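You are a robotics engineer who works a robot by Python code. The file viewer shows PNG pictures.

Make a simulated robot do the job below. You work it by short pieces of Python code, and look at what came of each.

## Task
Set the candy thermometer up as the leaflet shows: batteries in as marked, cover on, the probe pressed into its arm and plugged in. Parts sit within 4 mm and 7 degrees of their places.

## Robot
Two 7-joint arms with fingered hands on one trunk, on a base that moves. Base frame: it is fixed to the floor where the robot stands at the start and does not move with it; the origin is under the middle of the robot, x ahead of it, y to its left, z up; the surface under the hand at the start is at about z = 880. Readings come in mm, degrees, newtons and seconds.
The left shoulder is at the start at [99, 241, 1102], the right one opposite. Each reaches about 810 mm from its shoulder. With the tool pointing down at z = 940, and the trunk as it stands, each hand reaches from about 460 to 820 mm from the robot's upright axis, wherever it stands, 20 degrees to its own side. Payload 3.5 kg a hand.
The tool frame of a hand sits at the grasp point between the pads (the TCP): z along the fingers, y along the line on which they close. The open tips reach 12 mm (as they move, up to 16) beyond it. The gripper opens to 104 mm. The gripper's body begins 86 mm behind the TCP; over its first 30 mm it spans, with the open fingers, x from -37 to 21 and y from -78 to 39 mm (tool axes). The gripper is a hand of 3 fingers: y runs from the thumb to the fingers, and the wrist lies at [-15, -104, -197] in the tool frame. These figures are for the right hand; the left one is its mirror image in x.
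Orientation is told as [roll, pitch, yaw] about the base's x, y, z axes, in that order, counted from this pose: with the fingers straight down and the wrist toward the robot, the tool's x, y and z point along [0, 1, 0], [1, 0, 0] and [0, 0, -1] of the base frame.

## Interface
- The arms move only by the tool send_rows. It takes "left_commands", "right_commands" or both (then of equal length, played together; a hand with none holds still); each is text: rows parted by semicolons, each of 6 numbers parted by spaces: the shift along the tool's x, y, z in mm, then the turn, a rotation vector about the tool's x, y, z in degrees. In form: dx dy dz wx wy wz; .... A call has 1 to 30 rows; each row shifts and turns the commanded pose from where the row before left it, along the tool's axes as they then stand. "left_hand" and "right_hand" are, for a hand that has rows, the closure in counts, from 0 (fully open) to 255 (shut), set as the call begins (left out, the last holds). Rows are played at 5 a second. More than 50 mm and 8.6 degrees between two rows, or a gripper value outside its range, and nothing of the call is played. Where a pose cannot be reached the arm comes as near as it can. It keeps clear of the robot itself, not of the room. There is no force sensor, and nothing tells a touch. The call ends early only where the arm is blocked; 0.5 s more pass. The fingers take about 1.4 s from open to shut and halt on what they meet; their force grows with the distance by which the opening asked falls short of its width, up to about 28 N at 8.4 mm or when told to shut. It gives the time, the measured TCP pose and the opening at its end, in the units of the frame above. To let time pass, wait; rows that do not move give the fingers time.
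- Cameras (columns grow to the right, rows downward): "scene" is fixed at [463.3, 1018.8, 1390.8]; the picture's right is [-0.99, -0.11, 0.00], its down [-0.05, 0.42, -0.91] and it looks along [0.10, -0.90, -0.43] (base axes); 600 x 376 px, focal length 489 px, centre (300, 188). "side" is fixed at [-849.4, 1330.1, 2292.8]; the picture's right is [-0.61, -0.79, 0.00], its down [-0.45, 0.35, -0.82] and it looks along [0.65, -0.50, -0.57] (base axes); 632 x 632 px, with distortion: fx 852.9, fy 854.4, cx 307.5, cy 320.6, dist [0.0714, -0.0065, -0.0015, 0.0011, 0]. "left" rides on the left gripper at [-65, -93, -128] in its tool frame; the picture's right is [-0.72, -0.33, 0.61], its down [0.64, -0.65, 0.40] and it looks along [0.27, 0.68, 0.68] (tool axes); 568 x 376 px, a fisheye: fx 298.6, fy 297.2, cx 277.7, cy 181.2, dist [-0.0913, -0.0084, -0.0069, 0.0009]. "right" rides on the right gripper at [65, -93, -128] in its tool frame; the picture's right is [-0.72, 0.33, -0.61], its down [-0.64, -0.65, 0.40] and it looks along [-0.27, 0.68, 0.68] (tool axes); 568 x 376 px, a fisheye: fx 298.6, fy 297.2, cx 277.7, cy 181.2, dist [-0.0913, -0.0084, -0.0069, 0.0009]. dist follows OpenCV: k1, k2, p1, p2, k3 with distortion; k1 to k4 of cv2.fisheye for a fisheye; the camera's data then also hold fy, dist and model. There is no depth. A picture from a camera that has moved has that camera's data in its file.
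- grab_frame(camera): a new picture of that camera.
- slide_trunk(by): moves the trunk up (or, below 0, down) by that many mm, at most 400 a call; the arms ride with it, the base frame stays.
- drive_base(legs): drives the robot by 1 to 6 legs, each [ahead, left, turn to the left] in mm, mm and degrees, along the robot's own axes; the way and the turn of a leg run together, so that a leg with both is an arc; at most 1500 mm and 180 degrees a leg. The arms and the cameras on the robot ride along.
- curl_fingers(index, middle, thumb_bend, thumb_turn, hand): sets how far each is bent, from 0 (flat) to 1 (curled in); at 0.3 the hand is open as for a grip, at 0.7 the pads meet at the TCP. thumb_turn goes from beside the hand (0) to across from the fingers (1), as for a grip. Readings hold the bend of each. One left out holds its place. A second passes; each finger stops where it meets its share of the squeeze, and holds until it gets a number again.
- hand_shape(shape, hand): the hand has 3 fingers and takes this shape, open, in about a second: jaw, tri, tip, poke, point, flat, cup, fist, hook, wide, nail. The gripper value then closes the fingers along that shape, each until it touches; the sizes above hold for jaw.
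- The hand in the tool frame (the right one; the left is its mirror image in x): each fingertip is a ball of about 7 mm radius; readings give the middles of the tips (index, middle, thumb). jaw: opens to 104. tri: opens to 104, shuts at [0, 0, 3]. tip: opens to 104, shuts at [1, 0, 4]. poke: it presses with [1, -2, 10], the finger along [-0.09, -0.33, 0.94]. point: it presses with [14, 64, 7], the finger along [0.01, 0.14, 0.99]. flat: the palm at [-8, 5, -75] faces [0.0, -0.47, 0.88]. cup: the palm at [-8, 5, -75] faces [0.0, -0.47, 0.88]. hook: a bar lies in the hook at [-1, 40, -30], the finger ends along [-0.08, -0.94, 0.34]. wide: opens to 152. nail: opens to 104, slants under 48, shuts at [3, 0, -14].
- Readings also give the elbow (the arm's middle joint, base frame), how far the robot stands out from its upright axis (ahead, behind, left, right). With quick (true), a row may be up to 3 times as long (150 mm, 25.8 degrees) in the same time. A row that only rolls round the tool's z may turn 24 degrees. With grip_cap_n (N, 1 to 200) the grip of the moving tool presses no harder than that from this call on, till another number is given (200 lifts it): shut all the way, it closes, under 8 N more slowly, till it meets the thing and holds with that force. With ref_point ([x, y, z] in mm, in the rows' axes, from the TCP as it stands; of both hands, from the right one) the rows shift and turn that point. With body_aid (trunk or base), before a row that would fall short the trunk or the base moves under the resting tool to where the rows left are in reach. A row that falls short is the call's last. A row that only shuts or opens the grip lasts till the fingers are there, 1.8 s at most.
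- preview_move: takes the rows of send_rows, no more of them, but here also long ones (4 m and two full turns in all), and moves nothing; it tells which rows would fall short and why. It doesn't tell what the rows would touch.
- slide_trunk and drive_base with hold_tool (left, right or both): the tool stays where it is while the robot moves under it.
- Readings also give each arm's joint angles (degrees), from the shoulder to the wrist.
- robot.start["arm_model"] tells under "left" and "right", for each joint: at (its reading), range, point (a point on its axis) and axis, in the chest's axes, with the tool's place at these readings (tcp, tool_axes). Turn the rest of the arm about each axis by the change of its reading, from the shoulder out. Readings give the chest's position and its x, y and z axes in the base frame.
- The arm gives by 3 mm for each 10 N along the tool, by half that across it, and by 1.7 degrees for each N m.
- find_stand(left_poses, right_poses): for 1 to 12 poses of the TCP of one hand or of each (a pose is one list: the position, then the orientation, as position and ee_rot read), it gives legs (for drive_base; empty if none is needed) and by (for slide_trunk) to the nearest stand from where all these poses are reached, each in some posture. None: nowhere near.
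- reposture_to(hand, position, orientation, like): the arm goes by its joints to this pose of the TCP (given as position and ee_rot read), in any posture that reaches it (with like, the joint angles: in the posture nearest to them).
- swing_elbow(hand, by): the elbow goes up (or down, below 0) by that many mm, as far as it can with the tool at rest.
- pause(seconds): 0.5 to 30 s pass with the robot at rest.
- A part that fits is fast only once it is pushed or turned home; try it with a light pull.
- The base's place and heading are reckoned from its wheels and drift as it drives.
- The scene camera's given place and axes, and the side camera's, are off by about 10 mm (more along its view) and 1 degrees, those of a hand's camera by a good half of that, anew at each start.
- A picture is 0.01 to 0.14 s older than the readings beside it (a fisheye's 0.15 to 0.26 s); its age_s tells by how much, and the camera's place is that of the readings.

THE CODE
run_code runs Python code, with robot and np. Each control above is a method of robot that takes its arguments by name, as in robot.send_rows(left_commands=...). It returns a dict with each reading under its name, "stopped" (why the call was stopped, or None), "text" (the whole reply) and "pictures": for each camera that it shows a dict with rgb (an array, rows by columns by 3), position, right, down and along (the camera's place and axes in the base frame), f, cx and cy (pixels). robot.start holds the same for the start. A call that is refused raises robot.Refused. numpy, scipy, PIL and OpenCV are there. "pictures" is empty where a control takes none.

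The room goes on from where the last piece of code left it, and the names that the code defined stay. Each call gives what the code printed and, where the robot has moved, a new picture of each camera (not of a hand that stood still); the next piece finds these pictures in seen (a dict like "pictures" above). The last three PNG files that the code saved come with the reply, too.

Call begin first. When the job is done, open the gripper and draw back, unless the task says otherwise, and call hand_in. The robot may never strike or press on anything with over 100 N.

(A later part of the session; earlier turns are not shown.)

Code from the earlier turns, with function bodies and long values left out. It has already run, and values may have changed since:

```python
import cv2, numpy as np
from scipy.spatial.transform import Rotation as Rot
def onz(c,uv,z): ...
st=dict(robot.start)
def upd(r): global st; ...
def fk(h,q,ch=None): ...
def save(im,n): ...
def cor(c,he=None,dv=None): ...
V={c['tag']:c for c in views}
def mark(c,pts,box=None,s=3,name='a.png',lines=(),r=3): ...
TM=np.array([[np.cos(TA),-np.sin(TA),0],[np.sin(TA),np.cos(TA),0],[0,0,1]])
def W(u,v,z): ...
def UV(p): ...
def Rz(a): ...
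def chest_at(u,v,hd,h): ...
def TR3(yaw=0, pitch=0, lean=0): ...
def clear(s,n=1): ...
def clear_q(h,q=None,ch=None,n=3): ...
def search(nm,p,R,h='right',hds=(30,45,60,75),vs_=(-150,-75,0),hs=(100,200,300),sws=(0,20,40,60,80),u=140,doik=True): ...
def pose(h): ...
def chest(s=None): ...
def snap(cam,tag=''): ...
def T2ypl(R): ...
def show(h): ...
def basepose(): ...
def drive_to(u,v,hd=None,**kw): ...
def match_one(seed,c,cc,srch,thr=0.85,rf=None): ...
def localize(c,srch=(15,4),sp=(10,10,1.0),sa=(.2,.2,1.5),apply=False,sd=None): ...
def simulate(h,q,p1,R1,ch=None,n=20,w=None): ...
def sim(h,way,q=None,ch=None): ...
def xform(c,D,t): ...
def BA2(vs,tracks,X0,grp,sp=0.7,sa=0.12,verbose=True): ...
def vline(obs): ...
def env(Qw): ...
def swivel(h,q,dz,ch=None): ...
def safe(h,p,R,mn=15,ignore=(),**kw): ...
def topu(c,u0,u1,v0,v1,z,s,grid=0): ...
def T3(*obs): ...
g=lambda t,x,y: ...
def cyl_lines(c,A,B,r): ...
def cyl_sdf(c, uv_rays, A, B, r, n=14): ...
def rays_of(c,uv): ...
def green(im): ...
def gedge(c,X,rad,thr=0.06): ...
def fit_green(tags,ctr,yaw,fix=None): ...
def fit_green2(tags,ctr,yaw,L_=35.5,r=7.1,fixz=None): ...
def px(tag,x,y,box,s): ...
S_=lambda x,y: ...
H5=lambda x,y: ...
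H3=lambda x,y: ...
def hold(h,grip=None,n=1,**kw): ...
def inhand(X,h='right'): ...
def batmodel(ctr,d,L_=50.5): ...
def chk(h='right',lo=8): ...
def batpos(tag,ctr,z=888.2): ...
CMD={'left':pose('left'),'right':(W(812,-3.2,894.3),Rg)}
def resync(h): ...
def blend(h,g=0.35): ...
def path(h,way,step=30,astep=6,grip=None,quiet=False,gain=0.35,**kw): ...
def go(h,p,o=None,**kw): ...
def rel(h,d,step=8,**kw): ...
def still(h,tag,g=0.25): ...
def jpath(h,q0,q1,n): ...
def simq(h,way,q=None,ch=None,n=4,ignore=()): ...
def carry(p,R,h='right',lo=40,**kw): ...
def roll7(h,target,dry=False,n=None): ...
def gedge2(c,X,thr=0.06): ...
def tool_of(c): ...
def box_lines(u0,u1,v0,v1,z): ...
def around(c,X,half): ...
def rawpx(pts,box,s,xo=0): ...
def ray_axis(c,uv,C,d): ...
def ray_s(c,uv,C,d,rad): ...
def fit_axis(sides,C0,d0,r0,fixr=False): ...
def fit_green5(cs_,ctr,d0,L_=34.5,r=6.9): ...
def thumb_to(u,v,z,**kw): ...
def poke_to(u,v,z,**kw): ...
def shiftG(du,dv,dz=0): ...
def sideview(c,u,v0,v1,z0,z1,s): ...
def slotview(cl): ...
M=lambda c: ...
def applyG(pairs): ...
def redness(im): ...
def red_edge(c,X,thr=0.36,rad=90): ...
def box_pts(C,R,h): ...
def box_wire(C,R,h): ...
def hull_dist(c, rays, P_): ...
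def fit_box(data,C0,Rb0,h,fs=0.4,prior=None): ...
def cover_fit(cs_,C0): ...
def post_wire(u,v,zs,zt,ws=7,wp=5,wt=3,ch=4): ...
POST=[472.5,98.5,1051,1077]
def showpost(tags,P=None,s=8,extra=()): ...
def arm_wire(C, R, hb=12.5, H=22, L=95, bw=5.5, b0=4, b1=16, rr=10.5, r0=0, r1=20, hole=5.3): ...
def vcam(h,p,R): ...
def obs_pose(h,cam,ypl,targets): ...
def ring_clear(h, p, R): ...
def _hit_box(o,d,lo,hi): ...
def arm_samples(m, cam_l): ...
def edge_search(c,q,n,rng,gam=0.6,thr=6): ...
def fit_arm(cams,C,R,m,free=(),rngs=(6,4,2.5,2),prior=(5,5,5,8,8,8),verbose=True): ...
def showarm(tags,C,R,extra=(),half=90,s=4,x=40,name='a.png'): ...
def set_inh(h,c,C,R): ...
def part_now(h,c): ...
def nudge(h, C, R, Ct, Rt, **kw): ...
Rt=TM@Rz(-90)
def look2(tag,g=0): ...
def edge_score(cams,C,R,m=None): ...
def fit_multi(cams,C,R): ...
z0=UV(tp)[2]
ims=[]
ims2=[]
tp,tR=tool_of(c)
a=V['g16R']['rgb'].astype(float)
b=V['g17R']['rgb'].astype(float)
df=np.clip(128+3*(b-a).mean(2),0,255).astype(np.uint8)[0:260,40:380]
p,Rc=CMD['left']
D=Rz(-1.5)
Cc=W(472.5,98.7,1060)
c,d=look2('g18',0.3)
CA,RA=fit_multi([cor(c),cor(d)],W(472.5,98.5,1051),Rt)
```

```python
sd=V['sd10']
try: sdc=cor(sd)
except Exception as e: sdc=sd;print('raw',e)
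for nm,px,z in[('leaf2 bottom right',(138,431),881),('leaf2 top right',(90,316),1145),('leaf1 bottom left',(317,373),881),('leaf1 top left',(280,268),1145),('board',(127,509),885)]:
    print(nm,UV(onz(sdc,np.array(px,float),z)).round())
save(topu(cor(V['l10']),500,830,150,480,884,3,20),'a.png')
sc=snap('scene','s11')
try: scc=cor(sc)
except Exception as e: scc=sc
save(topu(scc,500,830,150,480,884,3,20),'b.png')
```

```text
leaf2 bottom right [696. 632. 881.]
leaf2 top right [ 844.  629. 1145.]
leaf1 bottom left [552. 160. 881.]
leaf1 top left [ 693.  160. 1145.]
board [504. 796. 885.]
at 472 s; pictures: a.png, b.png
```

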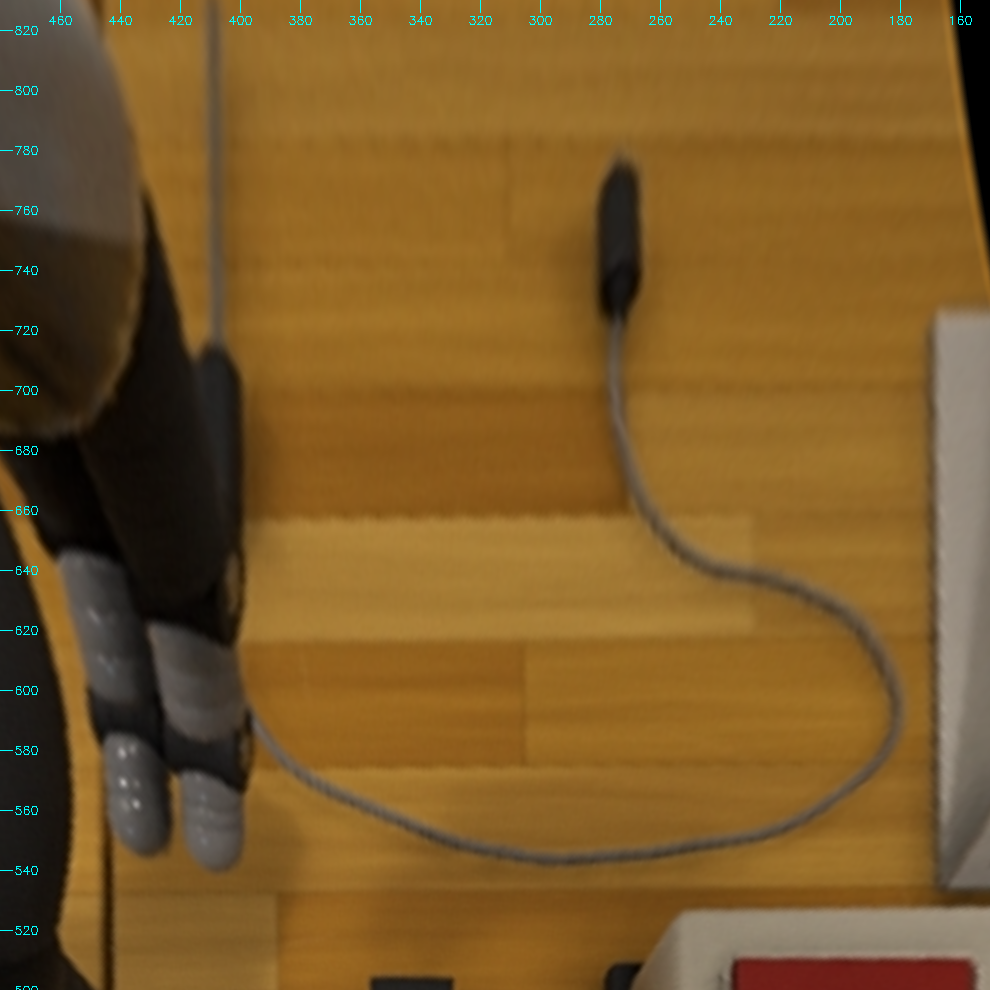

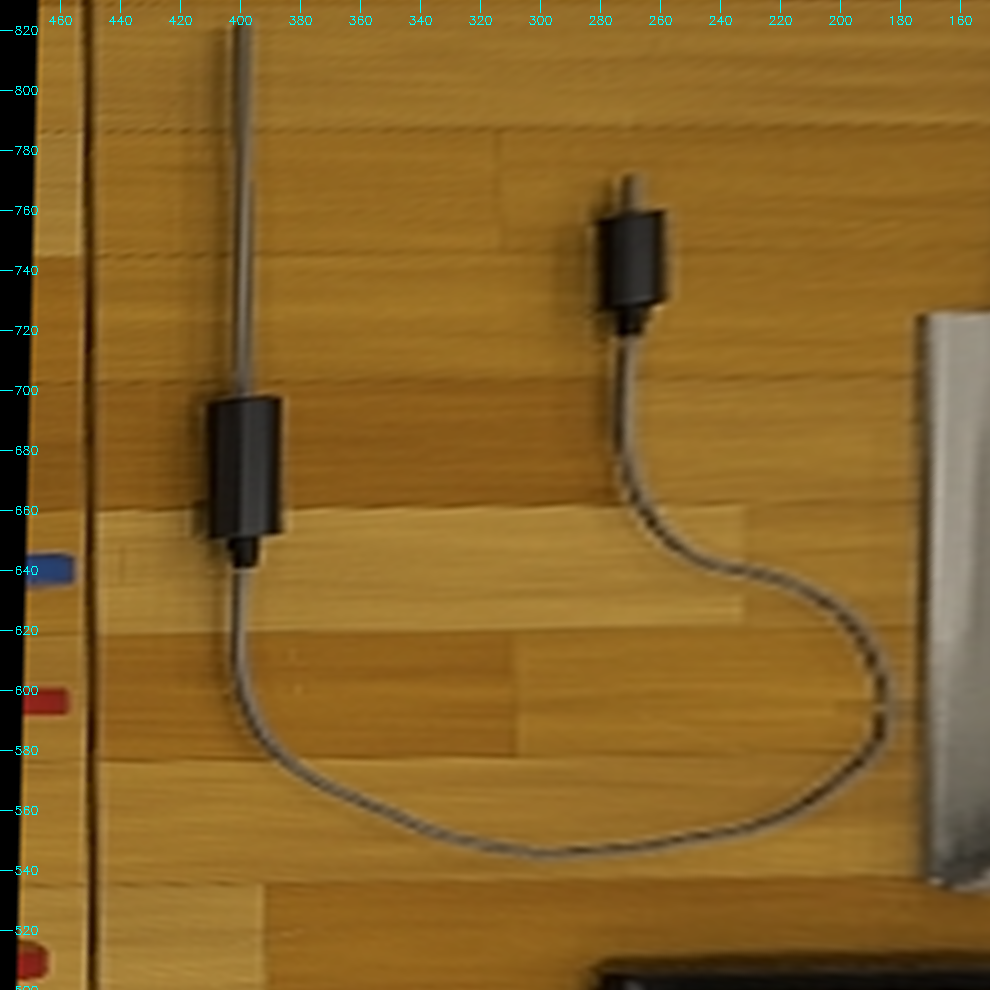

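```python
_env1=env
def env(Qw):
    d=_env1(Qw);Q=Qw@TM
    a=np.array([473,98,1060.]);b=np.array([473,3,1058.]);t=np.clip((Q-a)@(b-a)/((b-a)@(b-a)),0,1)
    d['beam']=np.linalg.norm(Q-a-t[:,None]*(b-a),axis=1)-15
    d['leaf2']=np.maximum(630-Q[:,1],np.maximum((680+(Q[:,2]-881)*0.56-Q[:,0])*0.87,Q[:,2]-1150))
    return d
safe('left',W(470,106,1150),CMD['left'][1],step=20)
safe('left',W(420,400,1200),TR3(-10,0,0),step=30)
safe('right',W(400,-25,1120),TR3(28,-10,0),step=20)
safe('right',W(420,0,1200),TR3(45,0,0),step=20)
Rp9=TR3(90,-3,0)
for b in[(110,480,0,220),(120,450,15,220),(100,420,20,220),(120,400,25,220),(120,500,10,220)]:
    ch=chest_at(*b);print(b)
    q=sim('right',[(W(640,400,1000),Rp9),(W(674,403,892),Rp9)],None,ch)
    print('  left',clear_q('left',None,ch,2),UV(fk('left',st['left_joint angles'],ch)[0]).round(),'right',clear_q('right',None,ch,2),UV(fk('right',st['right_joint angles'],ch)[0]).round())
```

```text
left uvz [ 470.7  105.9 1150.1] ypl [11.8 -3.3 -2. ] w 45.8 J [103.  -6. -85.  76.  57. -93.  87.] elb [ 267.  369. 1309.] [(104, 'post', 'fing'), (106, 'beam', 'fing'), (162, 'leaf', 'fing')]
left uvz [ 421.2  401.7 1199.3] ypl [-10.4   0.    0.1] w 45.8 J [103.  52. -74. 111.  77. -82.  45.] elb [ 158.  638. 1303.] [(290, 'wedge', 'palm'), (314, 'leaf', 'fing'), (318, 'post', 'fing')]
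right uvz [ 400.4  -25.6 1118.8] ypl [28.2 -9.9 -0.2] w 36.1 J [  90.   74.  -78.  135. -117.   60. -135.] elb [ 149. -345. 1262.] [(44, 'rwall', 'elbow'), (92, 'beam', 'fing'), (131, 'post', 'fing')]
right uvz [ 418.9    1.3 1200.6] ypl [45.2  0.1  0.1] w 36.1 J [ 103.   58.  -74.  113.  -87.   74. -163.] elb [ 214. -302. 1303.] [(88, 'rwall', 'elbow'), (158, 'beam', 'fing'), (168, 'post', 'fing')]
(110, 480, 0, 220)
 sim [ 640.  400. 1000.] [  67.   15.  -57.   50.  -90.   74. -172.] err 270 elb [ 426.  186. 1206.] min (79, 'post', 'elbow') end [(85, 'leaf', 'fore'), (92, 'post', 'elbow')]
 sim [674. 403. 892.] [ -66.  -23. -147.    2. -164. -115.  172.] err 1159 elb [-110.  372. 1250.] min (51, 'table', 'fing') end [(375, 'post', 'upper'), (379, 'beam', 'upper')]
  left [(232, 'leaf2', 'fing'), (255, 'back', 'fing')] [ 603.  678. 1271.] right [(191, 'wedge', 'fing'), (212, 'leaf', 'fing')] [ 566.  279. 1272.]
(120, 450, 15, 220)
 sim [ 640.  400. 1000.] [  56.   42.  -56.   84.  -89.   65. -172.] err 197 elb [ 465.  102. 1193.] min (52, 'beam', 'elbow') end [(52, 'beam', 'elbow'), (52, 'post', 'elbow')]
 sim [674. 403. 892.] [  55.   23.  -50.   44.  -90.   64. -172.] err 300 elb [ 476.  193. 1161.] min (31, 'post', 'elbow') end [(41, 'table', 'fing'), (52, 'leaf', 'fore')]
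  left [(282, 'leaf2', 'fing'), (312, 'back', 'fing')] [ 545.  769. 1271.] right [(224, 'beam', 'elbow'), (227, 'post', 'elbow')] [ 612.  374. 1272.]
(100, 420, 20, 220)
 sim [ 640.  400. 1000.] [  56.   44.  -57.   83.  -88.   62. -172.] err 191 elb [ 472.   93. 1198.] min (57, 'beam', 'elbow') end [(57, 'beam', 'elbow'), (57, 'post', 'elbow')]
 sim [674. 403. 892.] [  55.   25.  -48.   41.  -90.   63. -172.] err 298 elb [ 478.  188. 1164.] min (30, 'post', 'elbow') end [(42, 'table', 'fing'), (50, 'leaf', 'fore')]
  left [(325, 'leaf2', 'fing'), (361, 'back', 'fing')] [ 496.  775. 1271.] right [(223, 'beam', 'elbow'), (224, 'wedge', 'elbow')] [ 597.  388. 1272.]
(120, 400, 25, 220)
 sim [ 640.  400. 1000.] [  58.   55.  -66.   95.  -87.   52. -172.] err 159 elb [ 509.   59. 1223.] min (61, 'leaf', 'fore') end [(61, 'leaf', 'fore'), (70, 'wedge', 'fore')]
 sim [674. 403. 892.] [  46.   38.  -52.   66.  -90.   56. -172.] err 243 elb [ 499.  127. 1153.] min (17, 'post', 'elbow') end [(17, 'post', 'elbow'), (20, 'beam', 'elbow')]
  left [(337, 'leaf2', 'fing'), (374, 'back', 'fing')] [ 484.  788. 1271.] right [(179, 'wedge', 'elbow'), (200, 'leaf', 'elbow')] [ 618.  411. 1272.]
(120, 500, 10, 220)
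 sim [ 640.  400. 1000.] [  55.   38.  -50.   77.  -90.   72. -172.] err 228 elb [ 440.  143. 1183.] min (51, 'post', 'elbow') end [(51, 'post', 'elbow'), (54, 'beam', 'elbow')]
 sim [674. 403. 892.] [  50.   27.  -50.   55.  -92.   71. -172.] err 395 elb [ 437.  191. 1148.] min (37, 'table', 'fing') end [(37, 'table', 'fing'), (49, 'post', 'elbow')]
  left [(259, 'leaf2', 'fing'), (286, 'back', 'fing')] [ 572.  780. 1271.] right [(227, 'post', 'elbow'), (228, 'beam', 'elbow')] [ 604.  382. 1272.]
at 479 s; pictures: scene, right, left, side
```

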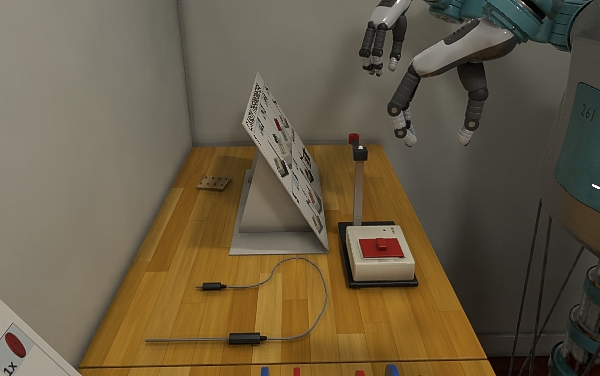

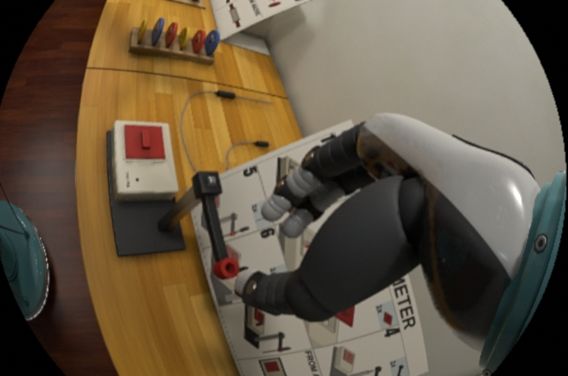

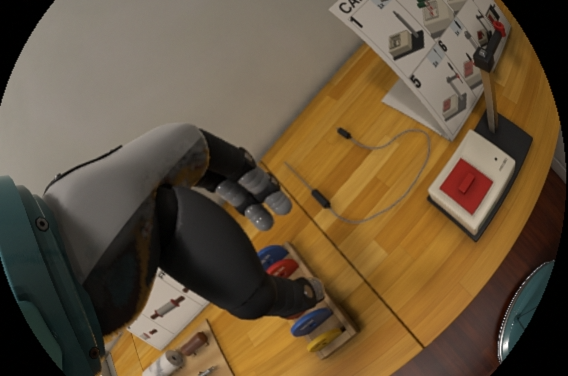

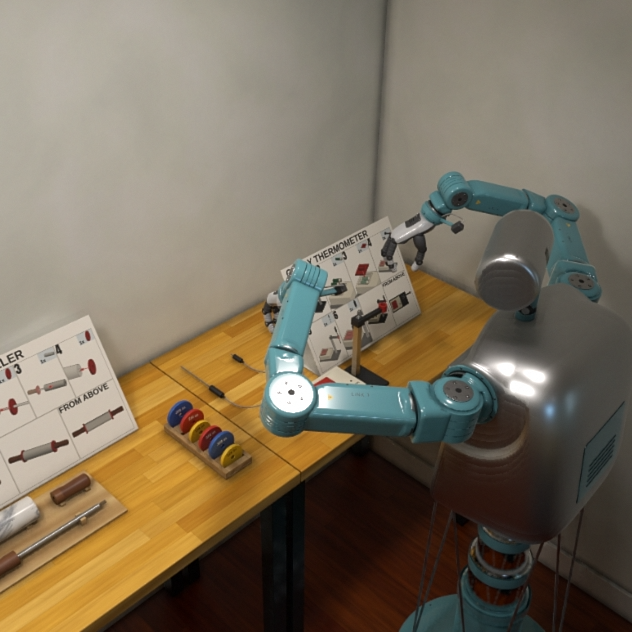

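```python
def HR(th,dn=0):
    # right hand on its side: tool x up, tool z level with heading th (table frame); dn tips the fingers down
    z=np.array([np.cos(np.radians(th)),np.sin(np.radians(th)),0]);x=np.array([0,0,1.]);y=np.cross(z,x)
    return TM@np.c_[x,y,z]@Rot.from_euler('y',-dn,degrees=True).as_matrix()
def HL(th,dn=0):
    z=np.array([np.cos(np.radians(th)),np.sin(np.radians(th)),0]);x=np.array([0,0,-1.]);y=np.cross(z,x)
    return TM@np.c_[x,y,z]@Rot.from_euler('y',dn,degrees=True).as_matrix()
q0=np.array(st['right_joint angles'],float);qf=q0.copy();qf[4]+=180;qf[5]*=-1;qf[6]+=180
print(qf,UV(fk('right',qf)[0]).round(),T2ypl(fk('right',qf)[1]))
for b in[(130,520,0,220),(130,560,10,220),(130,520,10,220),(130,600,0,220)]:
    ch=chest_at(*b);print(b)
    q=sim('right',[(W(640,400,1000),Rp9),(W(674,403,892),Rp9),(W(620,400,1150),Rp9)],qf,ch)
    print('  left',clear_q('left',None,ch,2),UV(fk('left',st['left_joint angles'],ch)[0]).round())
```

```text
[103.2  58.5 -74.  112.7  93.3 -74.   16.7] [ 419.    1. 1202.] [45.3  0.1  0.2]
(130, 520, 0, 220)
 sim [ 640.  400. 1000.] [ 72.  34. -79.  73. 108. -61. -63.] err 0 elb [ 422.  135. 1231.] min (81, 'leaf', 'wrist') end [(81, 'leaf', 'wrist'), (98, 'post', 'elbow')]
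 sim [674. 403. 892.] [ 64.  16. -77.  36. 112. -62. -88.] err 0 elb [ 437.  225. 1186.] min (36, 'table', 'fing') end [(36, 'table', 'fing'), (69, 'leaf', 'fore')]
 sim [ 620.  400. 1150.] [ 86.  39. -75.  86. 112. -71. -47.] err 0 elb [ 422.  109. 1299.] min (49, 'table', 'fing') end [(162, 'post', 'elbow'), (164, 'beam', 'elbow')]
  left [(215, 'leaf2', 'fing'), (235, 'back', 'fing')] [ 623.  718. 1271.]
(130, 560, 10, 220)
 sim [ 640.  400. 1000.] [ 69.  56. -79.  86. 113. -57. -64.] err 0 elb [ 429.  131. 1249.] min (81, 'leaf', 'wrist') end [(81, 'leaf', 'wrist'), (108, 'wedge', 'fore')]
 sim [674. 403. 892.] [ 60.  41. -78.  58. 117. -56. -83.] err 0 elb [ 450.  193. 1194.] min (36, 'table', 'fing') end [(36, 'table', 'fing'), (60, 'leaf', 'fore')]
 sim [ 620.  400. 1150.] [ 84.  62. -75.  98. 116. -70. -48.] err 0 elb [ 420.  110. 1306.] min (49, 'table', 'fing') end [(169, 'post', 'elbow'), (170, 'beam', 'elbow')]
  left [(251, 'leaf2', 'fing'), (276, 'back', 'fing')] [ 582.  840. 1271.]
(130, 520, 10, 220)
 sim [ 640.  400. 1000.] [ 69.  51. -80.  87. 109. -55. -58.] err 0 elb [ 443.  110. 1244.] min (79, 'leaf', 'fore') end [(79, 'leaf', 'fore'), (101, 'wedge', 'fore')]
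 sim [674. 403. 892.] [ 60.  37. -78.  59. 114. -54. -78.] err 0 elb [ 458.  172. 1189.] min (36, 'table', 'fing') end [(36, 'table', 'fing'), (53, 'leaf', 'fore')]
 sim [ 620.  400. 1150.] [ 85.  57. -76.  99. 113. -67. -43.] err 0 elb [ 439.   89. 1304.] min (49, 'table', 'fing') end [(164, 'post', 'elbow'), (165, 'beam', 'elbow')]
  left [(251, 'leaf2', 'fing'), (276, 'back', 'fing')] [ 582.  800. 1271.]
(130, 600, 0, 220)
 sim [ 640.  400. 1000.] [ 71.  42. -77.  71. 113. -66. -73.] err 0 elb [ 400.  179. 1237.] min (81, 'leaf', 'wrist') end [(81, 'leaf', 'wrist'), (119, 'wedge', 'fore')]
 sim [674. 403. 892.] [ 65.  22. -76.  31. 116. -68. -97.] err 0 elb [ 431.  274. 1191.] min (36, 'table', 'fing') end [(36, 'table', 'fing'), (78, 'leaf', 'fore')]
 sim [ 620.  400. 1150.] [ 85.  48. -74.  84. 117. -76. -57.] err 0 elb [ 392.  152. 1301.] min (49, 'table', 'fing') end [(169, 'wedge', 'fore'), (175, 'post', 'elbow')]
  left [(215, 'leaf2', 'fing'), (235, 'back', 'fing')] [ 623.  798. 1271.]
at 479 s; pictures: none, as the robot has not moved
```

```python
print(st['stands out'],st['trunk travel left (down, up)']);print(st['text'][:1500])
sd=snap('side','sd11');sdc=cor(sd)
L=[]
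for u,v in[(330,450),(360,450),(400,450),(360,410),(360,490)]:L.append([W(u,v,850),W(u,v,300)])
mark(sdc,[W(330,450,881)],(200,400,560,632),4,None,lines=L)
im=mark(sdc,[W(330,450,881)],(200,400,560,632),4,None,lines=L);save((255*(im/255.)**0.5).astype(np.uint8),'a.png')
```

```text
[567.0, 240.0, 528.0, 553.0] [-363.0, 391.0]
t: 478.6
left_position: [371.9, 450.9, 1199.5]
left_ee_rot: [0.0, 0.2, -3.3]
left_gripper_width: 45.8
left_shape: jaw
left_bend: [0.52, 0.52, 0.54, 1.0]
left_fingertips: [[-5.7, 29.8, 3.9], [11.3, 30.3, 3.6], [-0.5, -32.2, 3.5]]
left_joint angles: [102.9, 51.4, -74.4, 111.0, 76.7, -82.3, 44.7]
left_elbow: [81.4, 657.0, 1305.7]
right_position: [416.3, 53.0, 1200.6]
right_ee_rot: [0.1, 0.1, 51.9]
right_gripper_width: 36.1
right_shape: jaw
right_bend: [0.57, 0.57, 0.55, 1.0]
right_fingertips: [[5.4, 23.7, 4.2], [-11.1, 23.3, 4.2], [0.1, -26.1, 3.3]]
right_joint angles: [103.2, 58.5, -74.0, 112.7, -86.7, 74.0, -163.3]
right_elbow: [247.9, -272.2, 1303.2]
right joints allow a turn about the tool's z of: [350.0, 0.0]
trunk travel left (down, up): [-363.0, 391.0]
robot x, y, heading: [-75.1, 155.2, 11.7]
stands out: [567.0, 240.0, 528.0, 553.0]
chest position: [-47.5, 160.9, 1268.2]
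chest axes: [[0.9755, 0.2035, -0.0835], [-0.2043, 0.9789, 0.0001], [0.0818, 0.017, 0.9965]]
at 479 s; pictures: a.png
```

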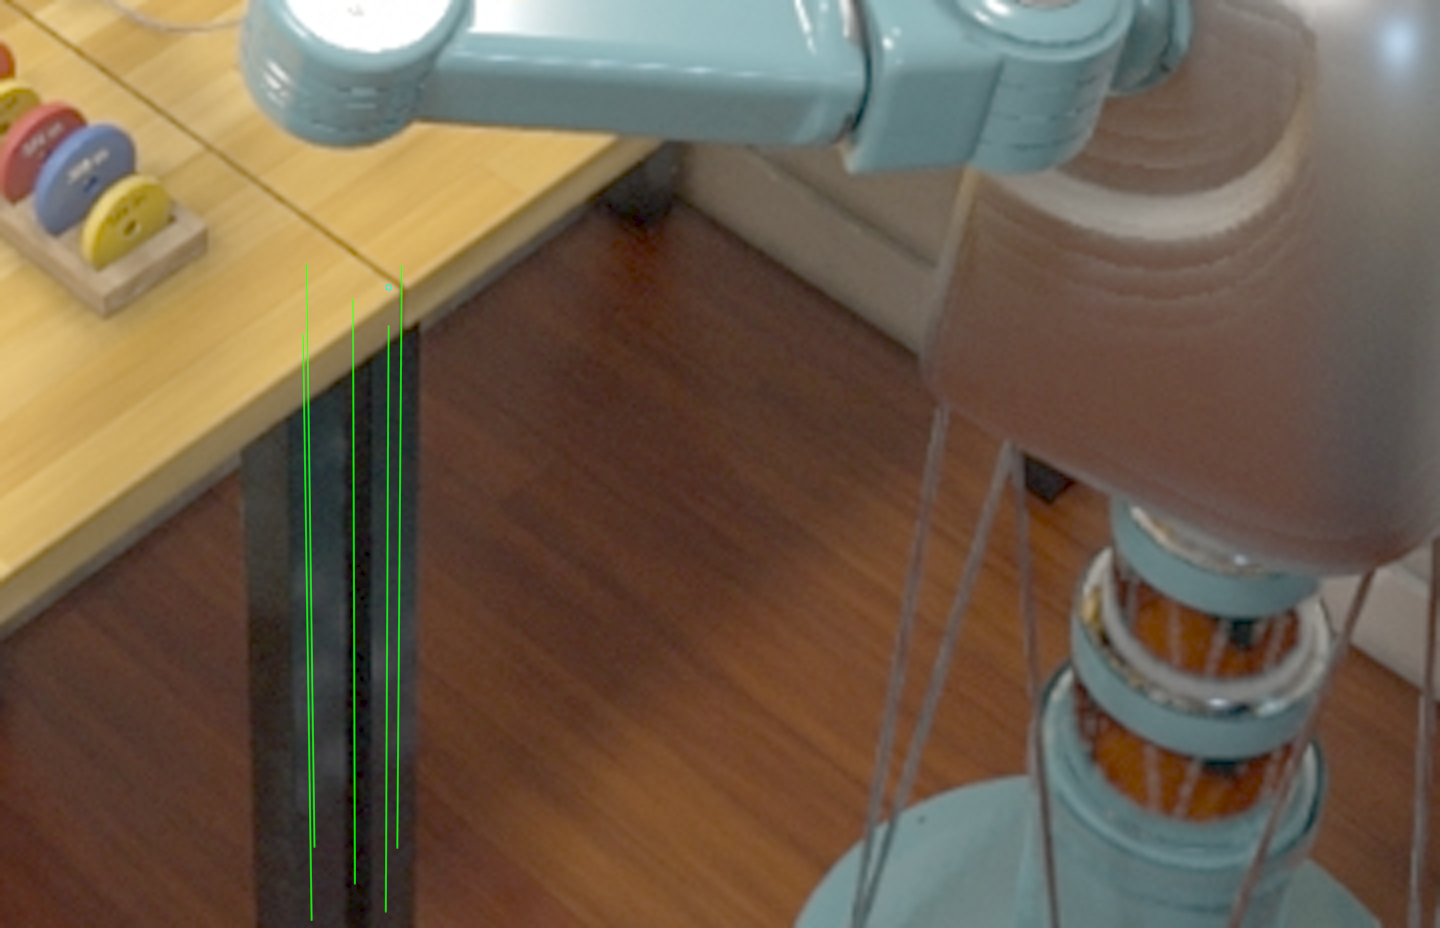

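```python
for b in[(75,520,15,160),(75,540,20,160),(75,560,20,200),(70,560,25,160)]:
    ch=chest_at(*b);print(b)
    q=sim('right',[(W(640,400,1000),Rp9),(W(674,403,892),Rp9),(W(620,400,1150),Rp9)],qf,ch)
    print('  left',clear_q('left',None,ch,2),UV(fk('left',st['left_joint angles'],ch)[0]).round())
print('ring')
for b in[(-200,200,0,200),(-200,260,0,260),(-260,200,0,260)]:
  ch=chest_at(*b);print(b)
  for th in(45,60,75):
    q1=simulate('right',q,W(400,-20,1200),TR3(30,0,0),ch)[-1][0]
    sim('right',[(W(473,3,1228),HR(th)),(W(473,3,1090),HR(th))],q1,ch)
```

```text
(75, 520, 15, 160)
 sim [ 640.  400. 1000.] [ 77.  56. -76.  84. 113. -63. -57.] err 0 elb [ 428.  122. 1209.] min (73, 'post', 'elbow') end [(73, 'post', 'elbow'), (76, 'beam', 'elbow')]
 sim [674. 403. 892.] [ 68.  44. -76.  60. 115. -59. -75.] err 0 elb [ 445.  175. 1160.] min (36, 'table', 'fing') end [(36, 'table', 'fing'), (44, 'post', 'elbow')]
 sim [ 620.  400. 1150.] [ 93.  59. -72.  90. 116. -77. -43.] err 0 elb [ 428.  114. 1264.] min (45, 'post', 'elbow') end [(127, 'post', 'elbow'), (129, 'beam', 'elbow')]
  left [(273, 'leaf2', 'fing'), (340, 'table', 'fing')] [ 511.  841. 1194.]
(75, 540, 20, 160)
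 sim [ 640.  400. 1000.] [ 75.  68. -77.  89. 117. -61. -60.] err 0 elb [ 427.  126. 1222.] min (81, 'leaf', 'wrist') end [(81, 'leaf', 'wrist'), (87, 'post', 'elbow')]
 sim [674. 403. 892.] [ 66.  55. -78.  67. 120. -56. -77.] err 0 elb [ 450.  173. 1173.] min (36, 'table', 'fing') end [(36, 'table', 'fing'), (53, 'post', 'elbow')]
 sim [ 620.  400. 1150.] [ 92.  70. -71.  95. 118. -77. -45.] err 0 elb [ 423.  119. 1265.] min (49, 'table', 'fing') end [(129, 'post', 'elbow'), (131, 'beam', 'elbow')]
  left [(299, 'leaf2', 'fing'), (340, 'table', 'fing')] [ 481.  898. 1194.]
(75, 560, 20, 200)
 sim [ 640.  400. 1000.] [ 70.  66. -79.  83. 119. -58. -68.] err 0 elb [ 419.  147. 1250.] min (81, 'leaf', 'wrist') end [(81, 'leaf', 'wrist'), (114, 'wedge', 'fore')]
 sim [674. 403. 892.] [ 61.  51. -78.  56. 125. -57. -87.] err 0 elb [ 445.  208. 1195.] min (36, 'table', 'fing') end [(36, 'table', 'fing'), (64, 'leaf', 'fore')]
 sim [ 620.  400. 1150.] [ 86.  72. -74.  93. 119. -73. -52.] err 0 elb [ 407.  129. 1296.] min (49, 'table', 'fing') end [(164, 'post', 'elbow'), (166, 'beam', 'elbow')]
  left [(333, 'leaf2', 'fing'), (384, 'back', 'fing')] [ 474.  916. 1247.]
(70, 560, 25, 160)
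 sim [ 640.  400. 1000.] [ 75.  78. -79.  91. 122. -59. -65.] err 0 elb [ 421.  139. 1238.] min (81, 'leaf', 'wrist') end [(81, 'leaf', 'wrist'), (105, 'post', 'elbow')]
 sim [674. 403. 892.] [ 65.  65. -81.  71. 128. -54. -82.] err 0 elb [ 453.  184. 1191.] min (36, 'table', 'fing') end [(36, 'table', 'fing'), (57, 'leaf', 'fore')]
 sim [ 620.  400. 1150.] [ 91.  81. -71.  97. 121. -78. -48.] err 0 elb [ 414.  131. 1268.] min (49, 'table', 'fing') end [(135, 'post', 'elbow'), (137, 'beam', 'elbow')]
  left [(333, 'leaf2', 'fing'), (340, 'table', 'fing')] [ 443.  952. 1194.]
ring
(-200, 200, 0, 200)
 sim [ 473.    3. 1228.] [ 42.  32. -30.  98.  -0. -35. 132.] err 0 elb [  30. -186. 1112.] min (115, 'rwall', 'elbow') end [(144, 'beam', 'fing'), (168, 'post', 'fing')]
 sim [ 473.    3. 1090.] [ 28.  20. -21.  83. -19. -13. 134.] err 0 elb [ -10. -134. 1054.] min (31, 'beam', 'fing') end [(31, 'beam', 'fing'), (89, 'post', 'fing')]
 sim [ 473.    3. 1228.] [ 49.  41. -38.  89.  38. -17. 108.] err 0 elb [  33. -224. 1152.] min (121, 'rwall', 'elbow') end [(144, 'beam', 'fing'), (165, 'rwall', 'elbow')]
 sim [ 473.    3. 1090.] [ 41.  35. -44.  73.  34.   4. 105.] err 0 elb [  19. -199. 1113.] min (31, 'beam', 'fing') end [(31, 'beam', 'fing'), (101, 'post', 'fing')]
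 sim [ 473.    3. 1228.] [ 61.  44. -50.  74. 132. -19.  22.] err 0 elb [  51. -232. 1192.] min (143, 'rwall', 'elbow') end [(144, 'beam', 'fing'), (157, 'rwall', 'elbow')]
 sim [ 473.    3. 1090.] [ 45.  29. -32.  55. 138. -32.  -8.] err 0 elb [  44. -171. 1116.] min (31, 'beam', 'fing') end [(31, 'beam', 'fing'), (111, 'post', 'fing')]
(-200, 260, 0, 260)
 sim [ 473.    3. 1228.] [ 32.  27. -15.  88.  17. -21. 105.] err 0 elb [  -6. -111. 1141.] min (144, 'beam', 'fing') end [(144, 'beam', 'fing'), (168, 'post', 'fing')]
 sim [ 473.    3. 1090.] [ 28.  22. -19.  65.  14.   4. 103.] err 0 elb [ -16.  -83. 1121.] min (31, 'beam', 'fing') end [(31, 'beam', 'fing'), (89, 'post', 'fing')]
 sim [ 473.    3. 1228.] [ 48.  46. -47.  76. 137.  -4.  13.] err 0 elb [  12. -182. 1223.] min (144, 'beam', 'fing') end [(144, 'beam', 'fing'), (175, 'post', 'fing')]
 sim [ 473.    3. 1090.] [ 36.  23. -16.  50. 136. -27. -20.] err 0 elb [  14.  -89. 1144.] min (31, 'beam', 'fing') end [(31, 'beam', 'fing'), (101, 'post', 'fing')]
 sim [ 473.    3. 1228.] [ 55.  40. -45.  56. 149. -33.  -2.] err 0 elb [  42. -161. 1234.] min (144, 'beam', 'fing') end [(144, 'beam', 'fing'), (181, 'leaf', 'fing')]
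 sim [ 473.    3. 1090.] [ 58.  20. -36.   8. 153. -59. -31.] err 68 elb [  89.  -66. 1221.] min (26, 'beam', 'fing') end [(26, 'beam', 'fing'), (108, 'post', 'fing')]
(-260, 200, 0, 260)
 sim [ 473.    3. 1228.] [ 43.  14. -17.  70.  12. -17. 100.] err 0 elb [ -12. -105. 1158.] min (144, 'beam', 'fing') end [(144, 'beam', 'fing'), (168, 'post', 'fing')]
 sim [ 473.    3. 1090.] [ 43.  10. -21.  41.  11.  11. 100.] err 0 elb [  -8.  -81. 1156.] min (31, 'beam', 'fing') end [(31, 'beam', 'fing'), (89, 'post', 'fing')]
 sim [ 473.    3. 1228.] [ 57.  29. -46.  58. 127.  -7.  15.] err 0 elb [  10. -171. 1221.] min (144, 'beam', 'fing') end [(144, 'beam', 'fing'), (175, 'post', 'fing')]
 sim [ 473.    3. 1090.] [ 56.   8.  -4.  13. 134. -37. -41.] err 74 elb [  35.  -78. 1212.] min (30, 'beam', 'fing') end [(30, 'beam', 'fing'), (101, 'post', 'fing')]
 sim [ 473.    3. 1228.] [ 67.  20. -40.  26. 140. -41.  -9.] err 0 elb [  47. -127. 1260.] min (144, 'beam', 'fing') end [(144, 'beam', 'fing'), (181, 'leaf', 'fing')]
 sim [ 473.    3. 1090.] [ -66.  -23. -147.    2. -164. -115.  172.] err 1220 elb [-485.   92. 1286.] min (49, 'rwall', 'elbow') end [(370, 'rwall', 'upper'), (690, 'table', 'upper')]
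at 479 s; pictures: none, as the robot has not moved
```

```python
upd(robot.slide_trunk(by=45));resync('left');resync('right');show('left');show('right')
q0=np.array(st['right_joint angles'],float);qf=q0.copy();qf[4]+=180;qf[5]*=-1;qf[6]+=180
for t in np.linspace(0,1,7):
    q=q0+(qf-q0)*t;print(UV(fk('right',q)[0]).round(),clear_q('right',q,None,2))
r=upd(robot.reposture_to(hand='right',position=list(map(float,st['right_position'])),orientation=list(map(float,st['right_ee_rot'])),like=list(map(float,qf))))
resync('right');show('right');print(r['stopped'])
```

```text
left uvz [ 420.9  402.4 1246.1] ypl [-10.    0.2  -0. ] w 45.8 J [ 83.  44. -50. 109.  67. -96.  39.] elb [ 171.  618. 1288.] [(291, 'wedge', 'palm'), (332, 'leaf', 'fing'), (344, 'post', 'fing')]
right uvz [ 420.3   -0.7 1244.6] ypl [45.3 -0.2 -0.1] w 36.1 J [  85.   53.  -53.  111.  -94.   84. -165.] elb [ 222. -285. 1299.] [(104, 'rwall', 'elbow'), (201, 'beam', 'fing'), (209, 'post', 'fing')]
[ 420.   -0. 1246.] [(104, 'rwall', 'elbow'), (201, 'beam', 'fing')]
[ 353.  119. 1352.] [(104, 'rwall', 'elbow'), (292, 'post', 'fing')]
[ 354.  128. 1510.] [(104, 'rwall', 'elbow'), (351, 'beam', 'wrist')]
[ 452.   61. 1582.] [(104, 'rwall', 'elbow'), (350, 'wedge', 'cam')]
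[ 552.    5. 1504.] [(104, 'rwall', 'elbow'), (299, 'wedge', 'cam')]
[ 543.   -3. 1351.] [(104, 'rwall', 'elbow'), (252, 'wedge', 'fing')]
[ 420.   -0. 1246.] [(104, 'rwall', 'elbow'), (201, 'beam', 'fing')]
right uvz [ 421.5   -0.6 1243.6] ypl [45.2  0.  -0.1] w 36.1 J [ 85.  54. -54. 111.  86. -83.  15.] elb [ 221. -287. 1303.] [(104, 'rwall', 'elbow'), (199, 'beam', 'fing'), (207, 'post', 'fing')]
None
at 486 s; pictures: scene, right, left, side
```

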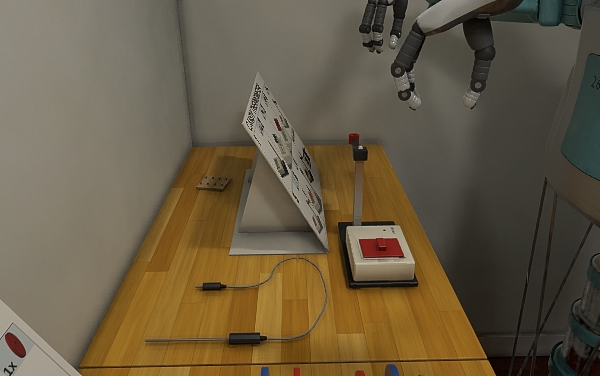

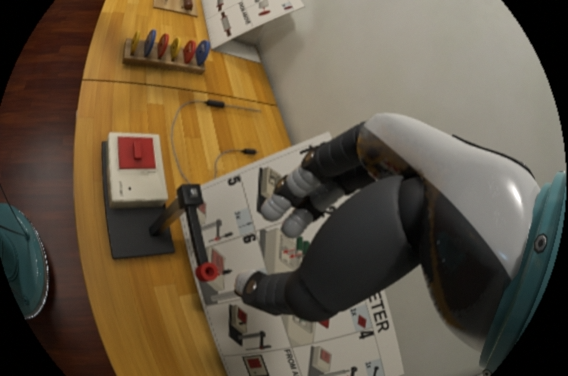

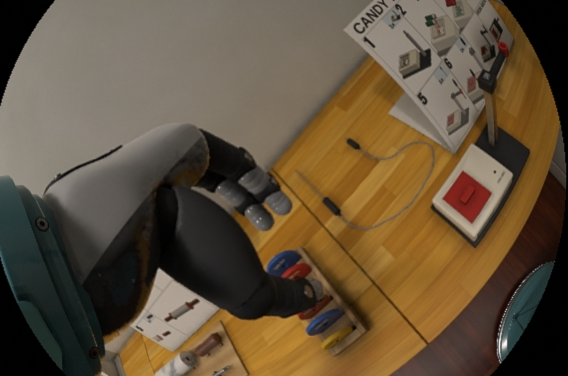

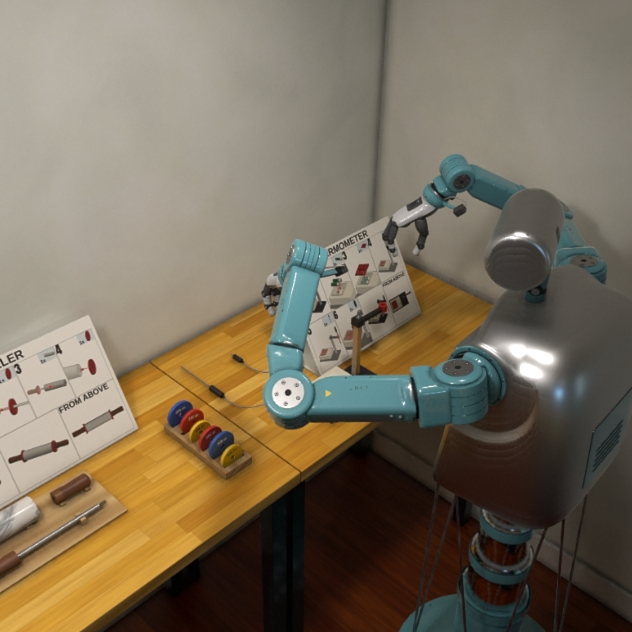

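```python
r=drive_to(65,560,20);print(r['stopped']);resync('left');resync('right');show('left');show('right')
safe('right',W(500,360,1150),TR3(0,0,0),step=25)
c=still('right','h0');print(localize(c,srch=(15,4),sp=(8,8,1),sa=(.2,.2,1.5)))
mark(cor(c),[],None,2,'a.png',lines=post_wire(*POST)+box_lines(394,497,138,269,930.8))
```

```text
base [ 66.1 559.2  20. ] [566.0, 240.0, 510.0, 546.0]
None
left uvz [ 464.1  915.1 1246.3] ypl [4.7 0.1 0. ] w 45.8 J [ 82.  44. -50. 109.  66. -96.  39.] elb [ 171. 1058. 1287.] [(339, 'leaf2', 'fing'), (373, 'table', 'elbow'), (392, 'back', 'fing')]
right uvz [ 568.2  525.9 1244.7] ypl [60.2 -0.  -0.2] w 36.1 J [ 85.  54. -54. 111.  86. -83.  15.] elb [ 447.  201. 1304.] [(182, 'post', 'elbow'), (185, 'beam', 'elbow'), (216, 'leaf', 'elbow')]
Traceback (most recent call last):
  File "code140", line 3, in <module>
    safe('right',W(500,360,1150),TR3(0,0,0),step=25)
    ~~~~^^^^^^^^^^^^^^^^^^^^^^^^^^^^^^^^^^^^^^^^^^^^
  File "code26", line 5, in safe
    if cl[0]<mn or er>kw.pop('maxerr',3): raise RuntimeError('unsafe %s err %.1f q %s'%(cl,er,o[-1][0]))
                                          ^^^^^^^^^^^^^^^^^^^^^^^^^^^^^^^^^^^^^^^^^^^^^^^^^^^^^^^^^^^^^^
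RuntimeError: unsafe (170, 'post', 'elbow') err 28.0 q [ 71.8  88.5 -59.2 144.   61.3 -88.3  78.7]
at 490 s; pictures: scene, right, left, side
```

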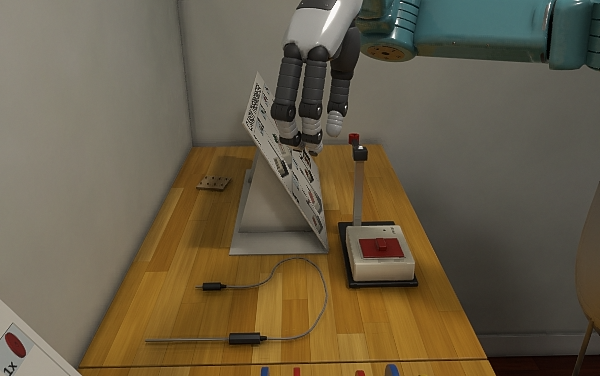

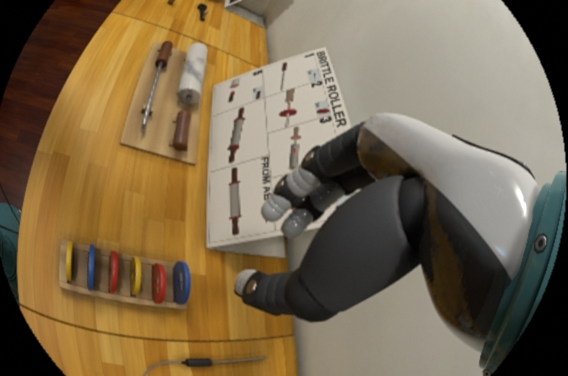

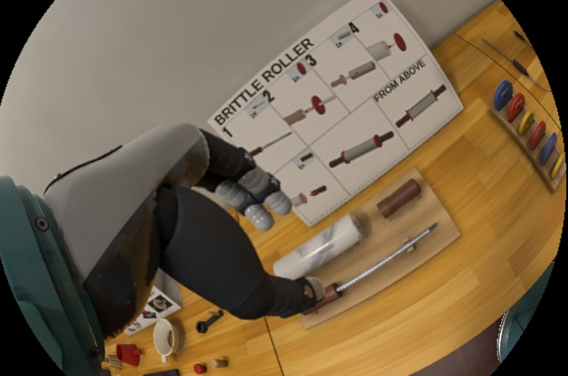

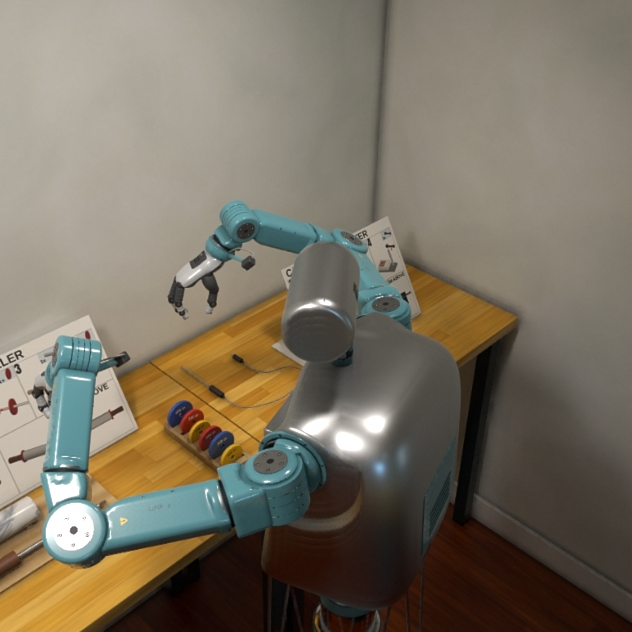

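```python
safe('right',W(620,330,1080),TR3(70,0,0),step=25)
c=still('right','h0')
safe('right',W(700,370,985),TR3(90,-3,0),step=25)
c1=still('right','h1')
save(np.hstack([topu(cor(V[t]),600,850,340,460,888,4,20) for t in('h0','h1')]),'a.png')
```

```text
right uvz [ 619.5  330.6 1078.7] ypl [69.8 -0.2  0.1] w 36.1 J [ 55.  80. -53.  95. 108. -61. -43.] elb [ 350.   98. 1283.] [(98, 'leaf', 'flange'), (111, 'wedge', 'wrist'), (170, 'post', 'elbow')]
right uvz [698.1 371.  984. ] ypl [89.9 -3.1  0.2] w 36.1 J [ 62.  48. -55.  45. 108. -77. -84.] elb [ 440.  223. 1216.] [(49, 'leaf', 'fore'), (114, 'wedge', 'fore'), (118, 'post', 'elbow')]
at 495 s; pictures: scene, right, side, a.png
```

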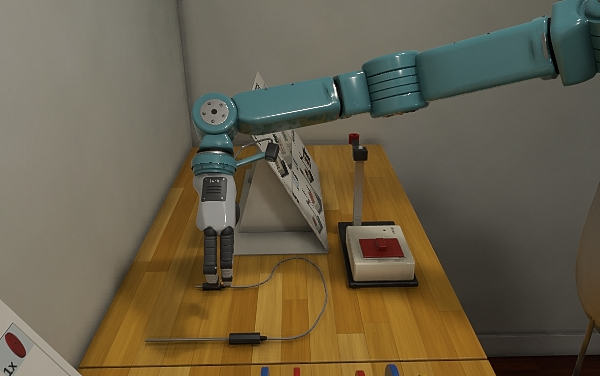

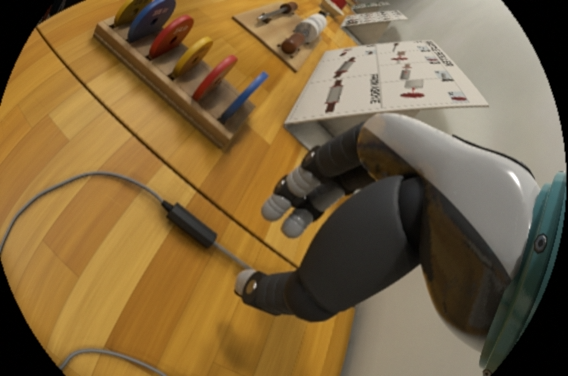

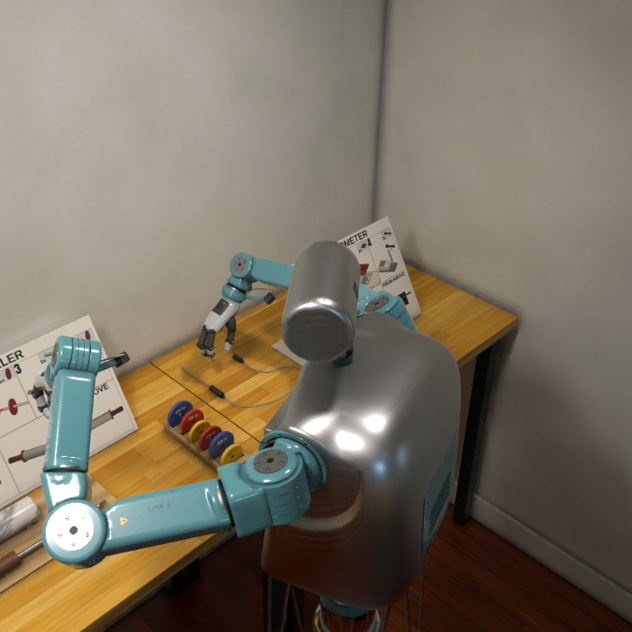

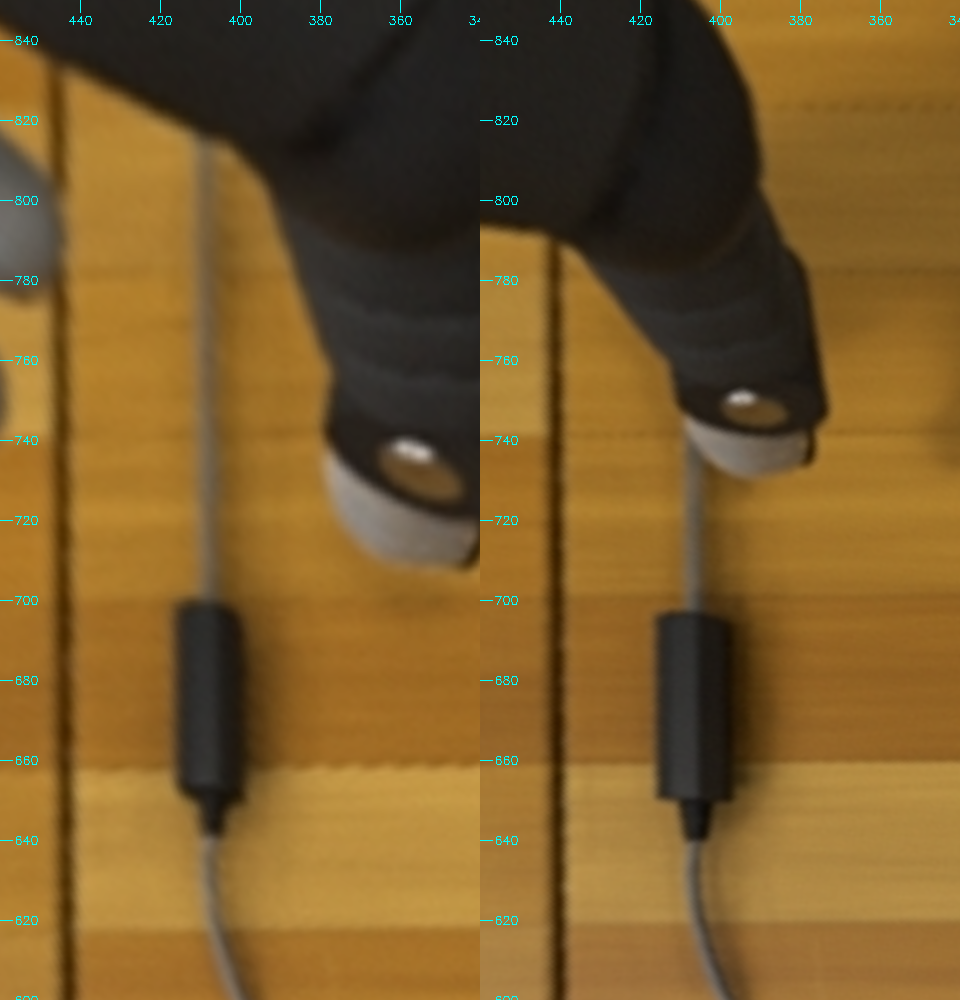

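```python
ims=[]
for t in('h0','h1'):
    cc=cor(V[t]);bx=around(cc,W(670,406,888),40);print(bx,UV(cc['position']));im=mark(cc,[],bx,9,None);ims.append((255*(im/255.)**0.55).astype(np.uint8))
save(np.hstack(ims),'a.png')
a=V['s11']['rgb'][270:355,135:275];save(cv2.resize((255*(a/255.)**0.55).astype(np.uint8),None,fx=9,fy=9,interpolation=cv2.INTER_CUBIC),'b.png')
cc=cor(V['probe1']);print(UV(cc['position']));im=mark(cc,[],None,3,None);save((255*(im/255.)**0.7).astype(np.uint8),'c.png')
```

```text
(173, 196, 253, 276) [ 530.9  266.4 1205.4]
(148, 183, 228, 263) [ 636.2  273.8 1106.1]
[ 562.2  328.9 1191.4]
at 495 s; pictures: a.png, b.png, c.png
```

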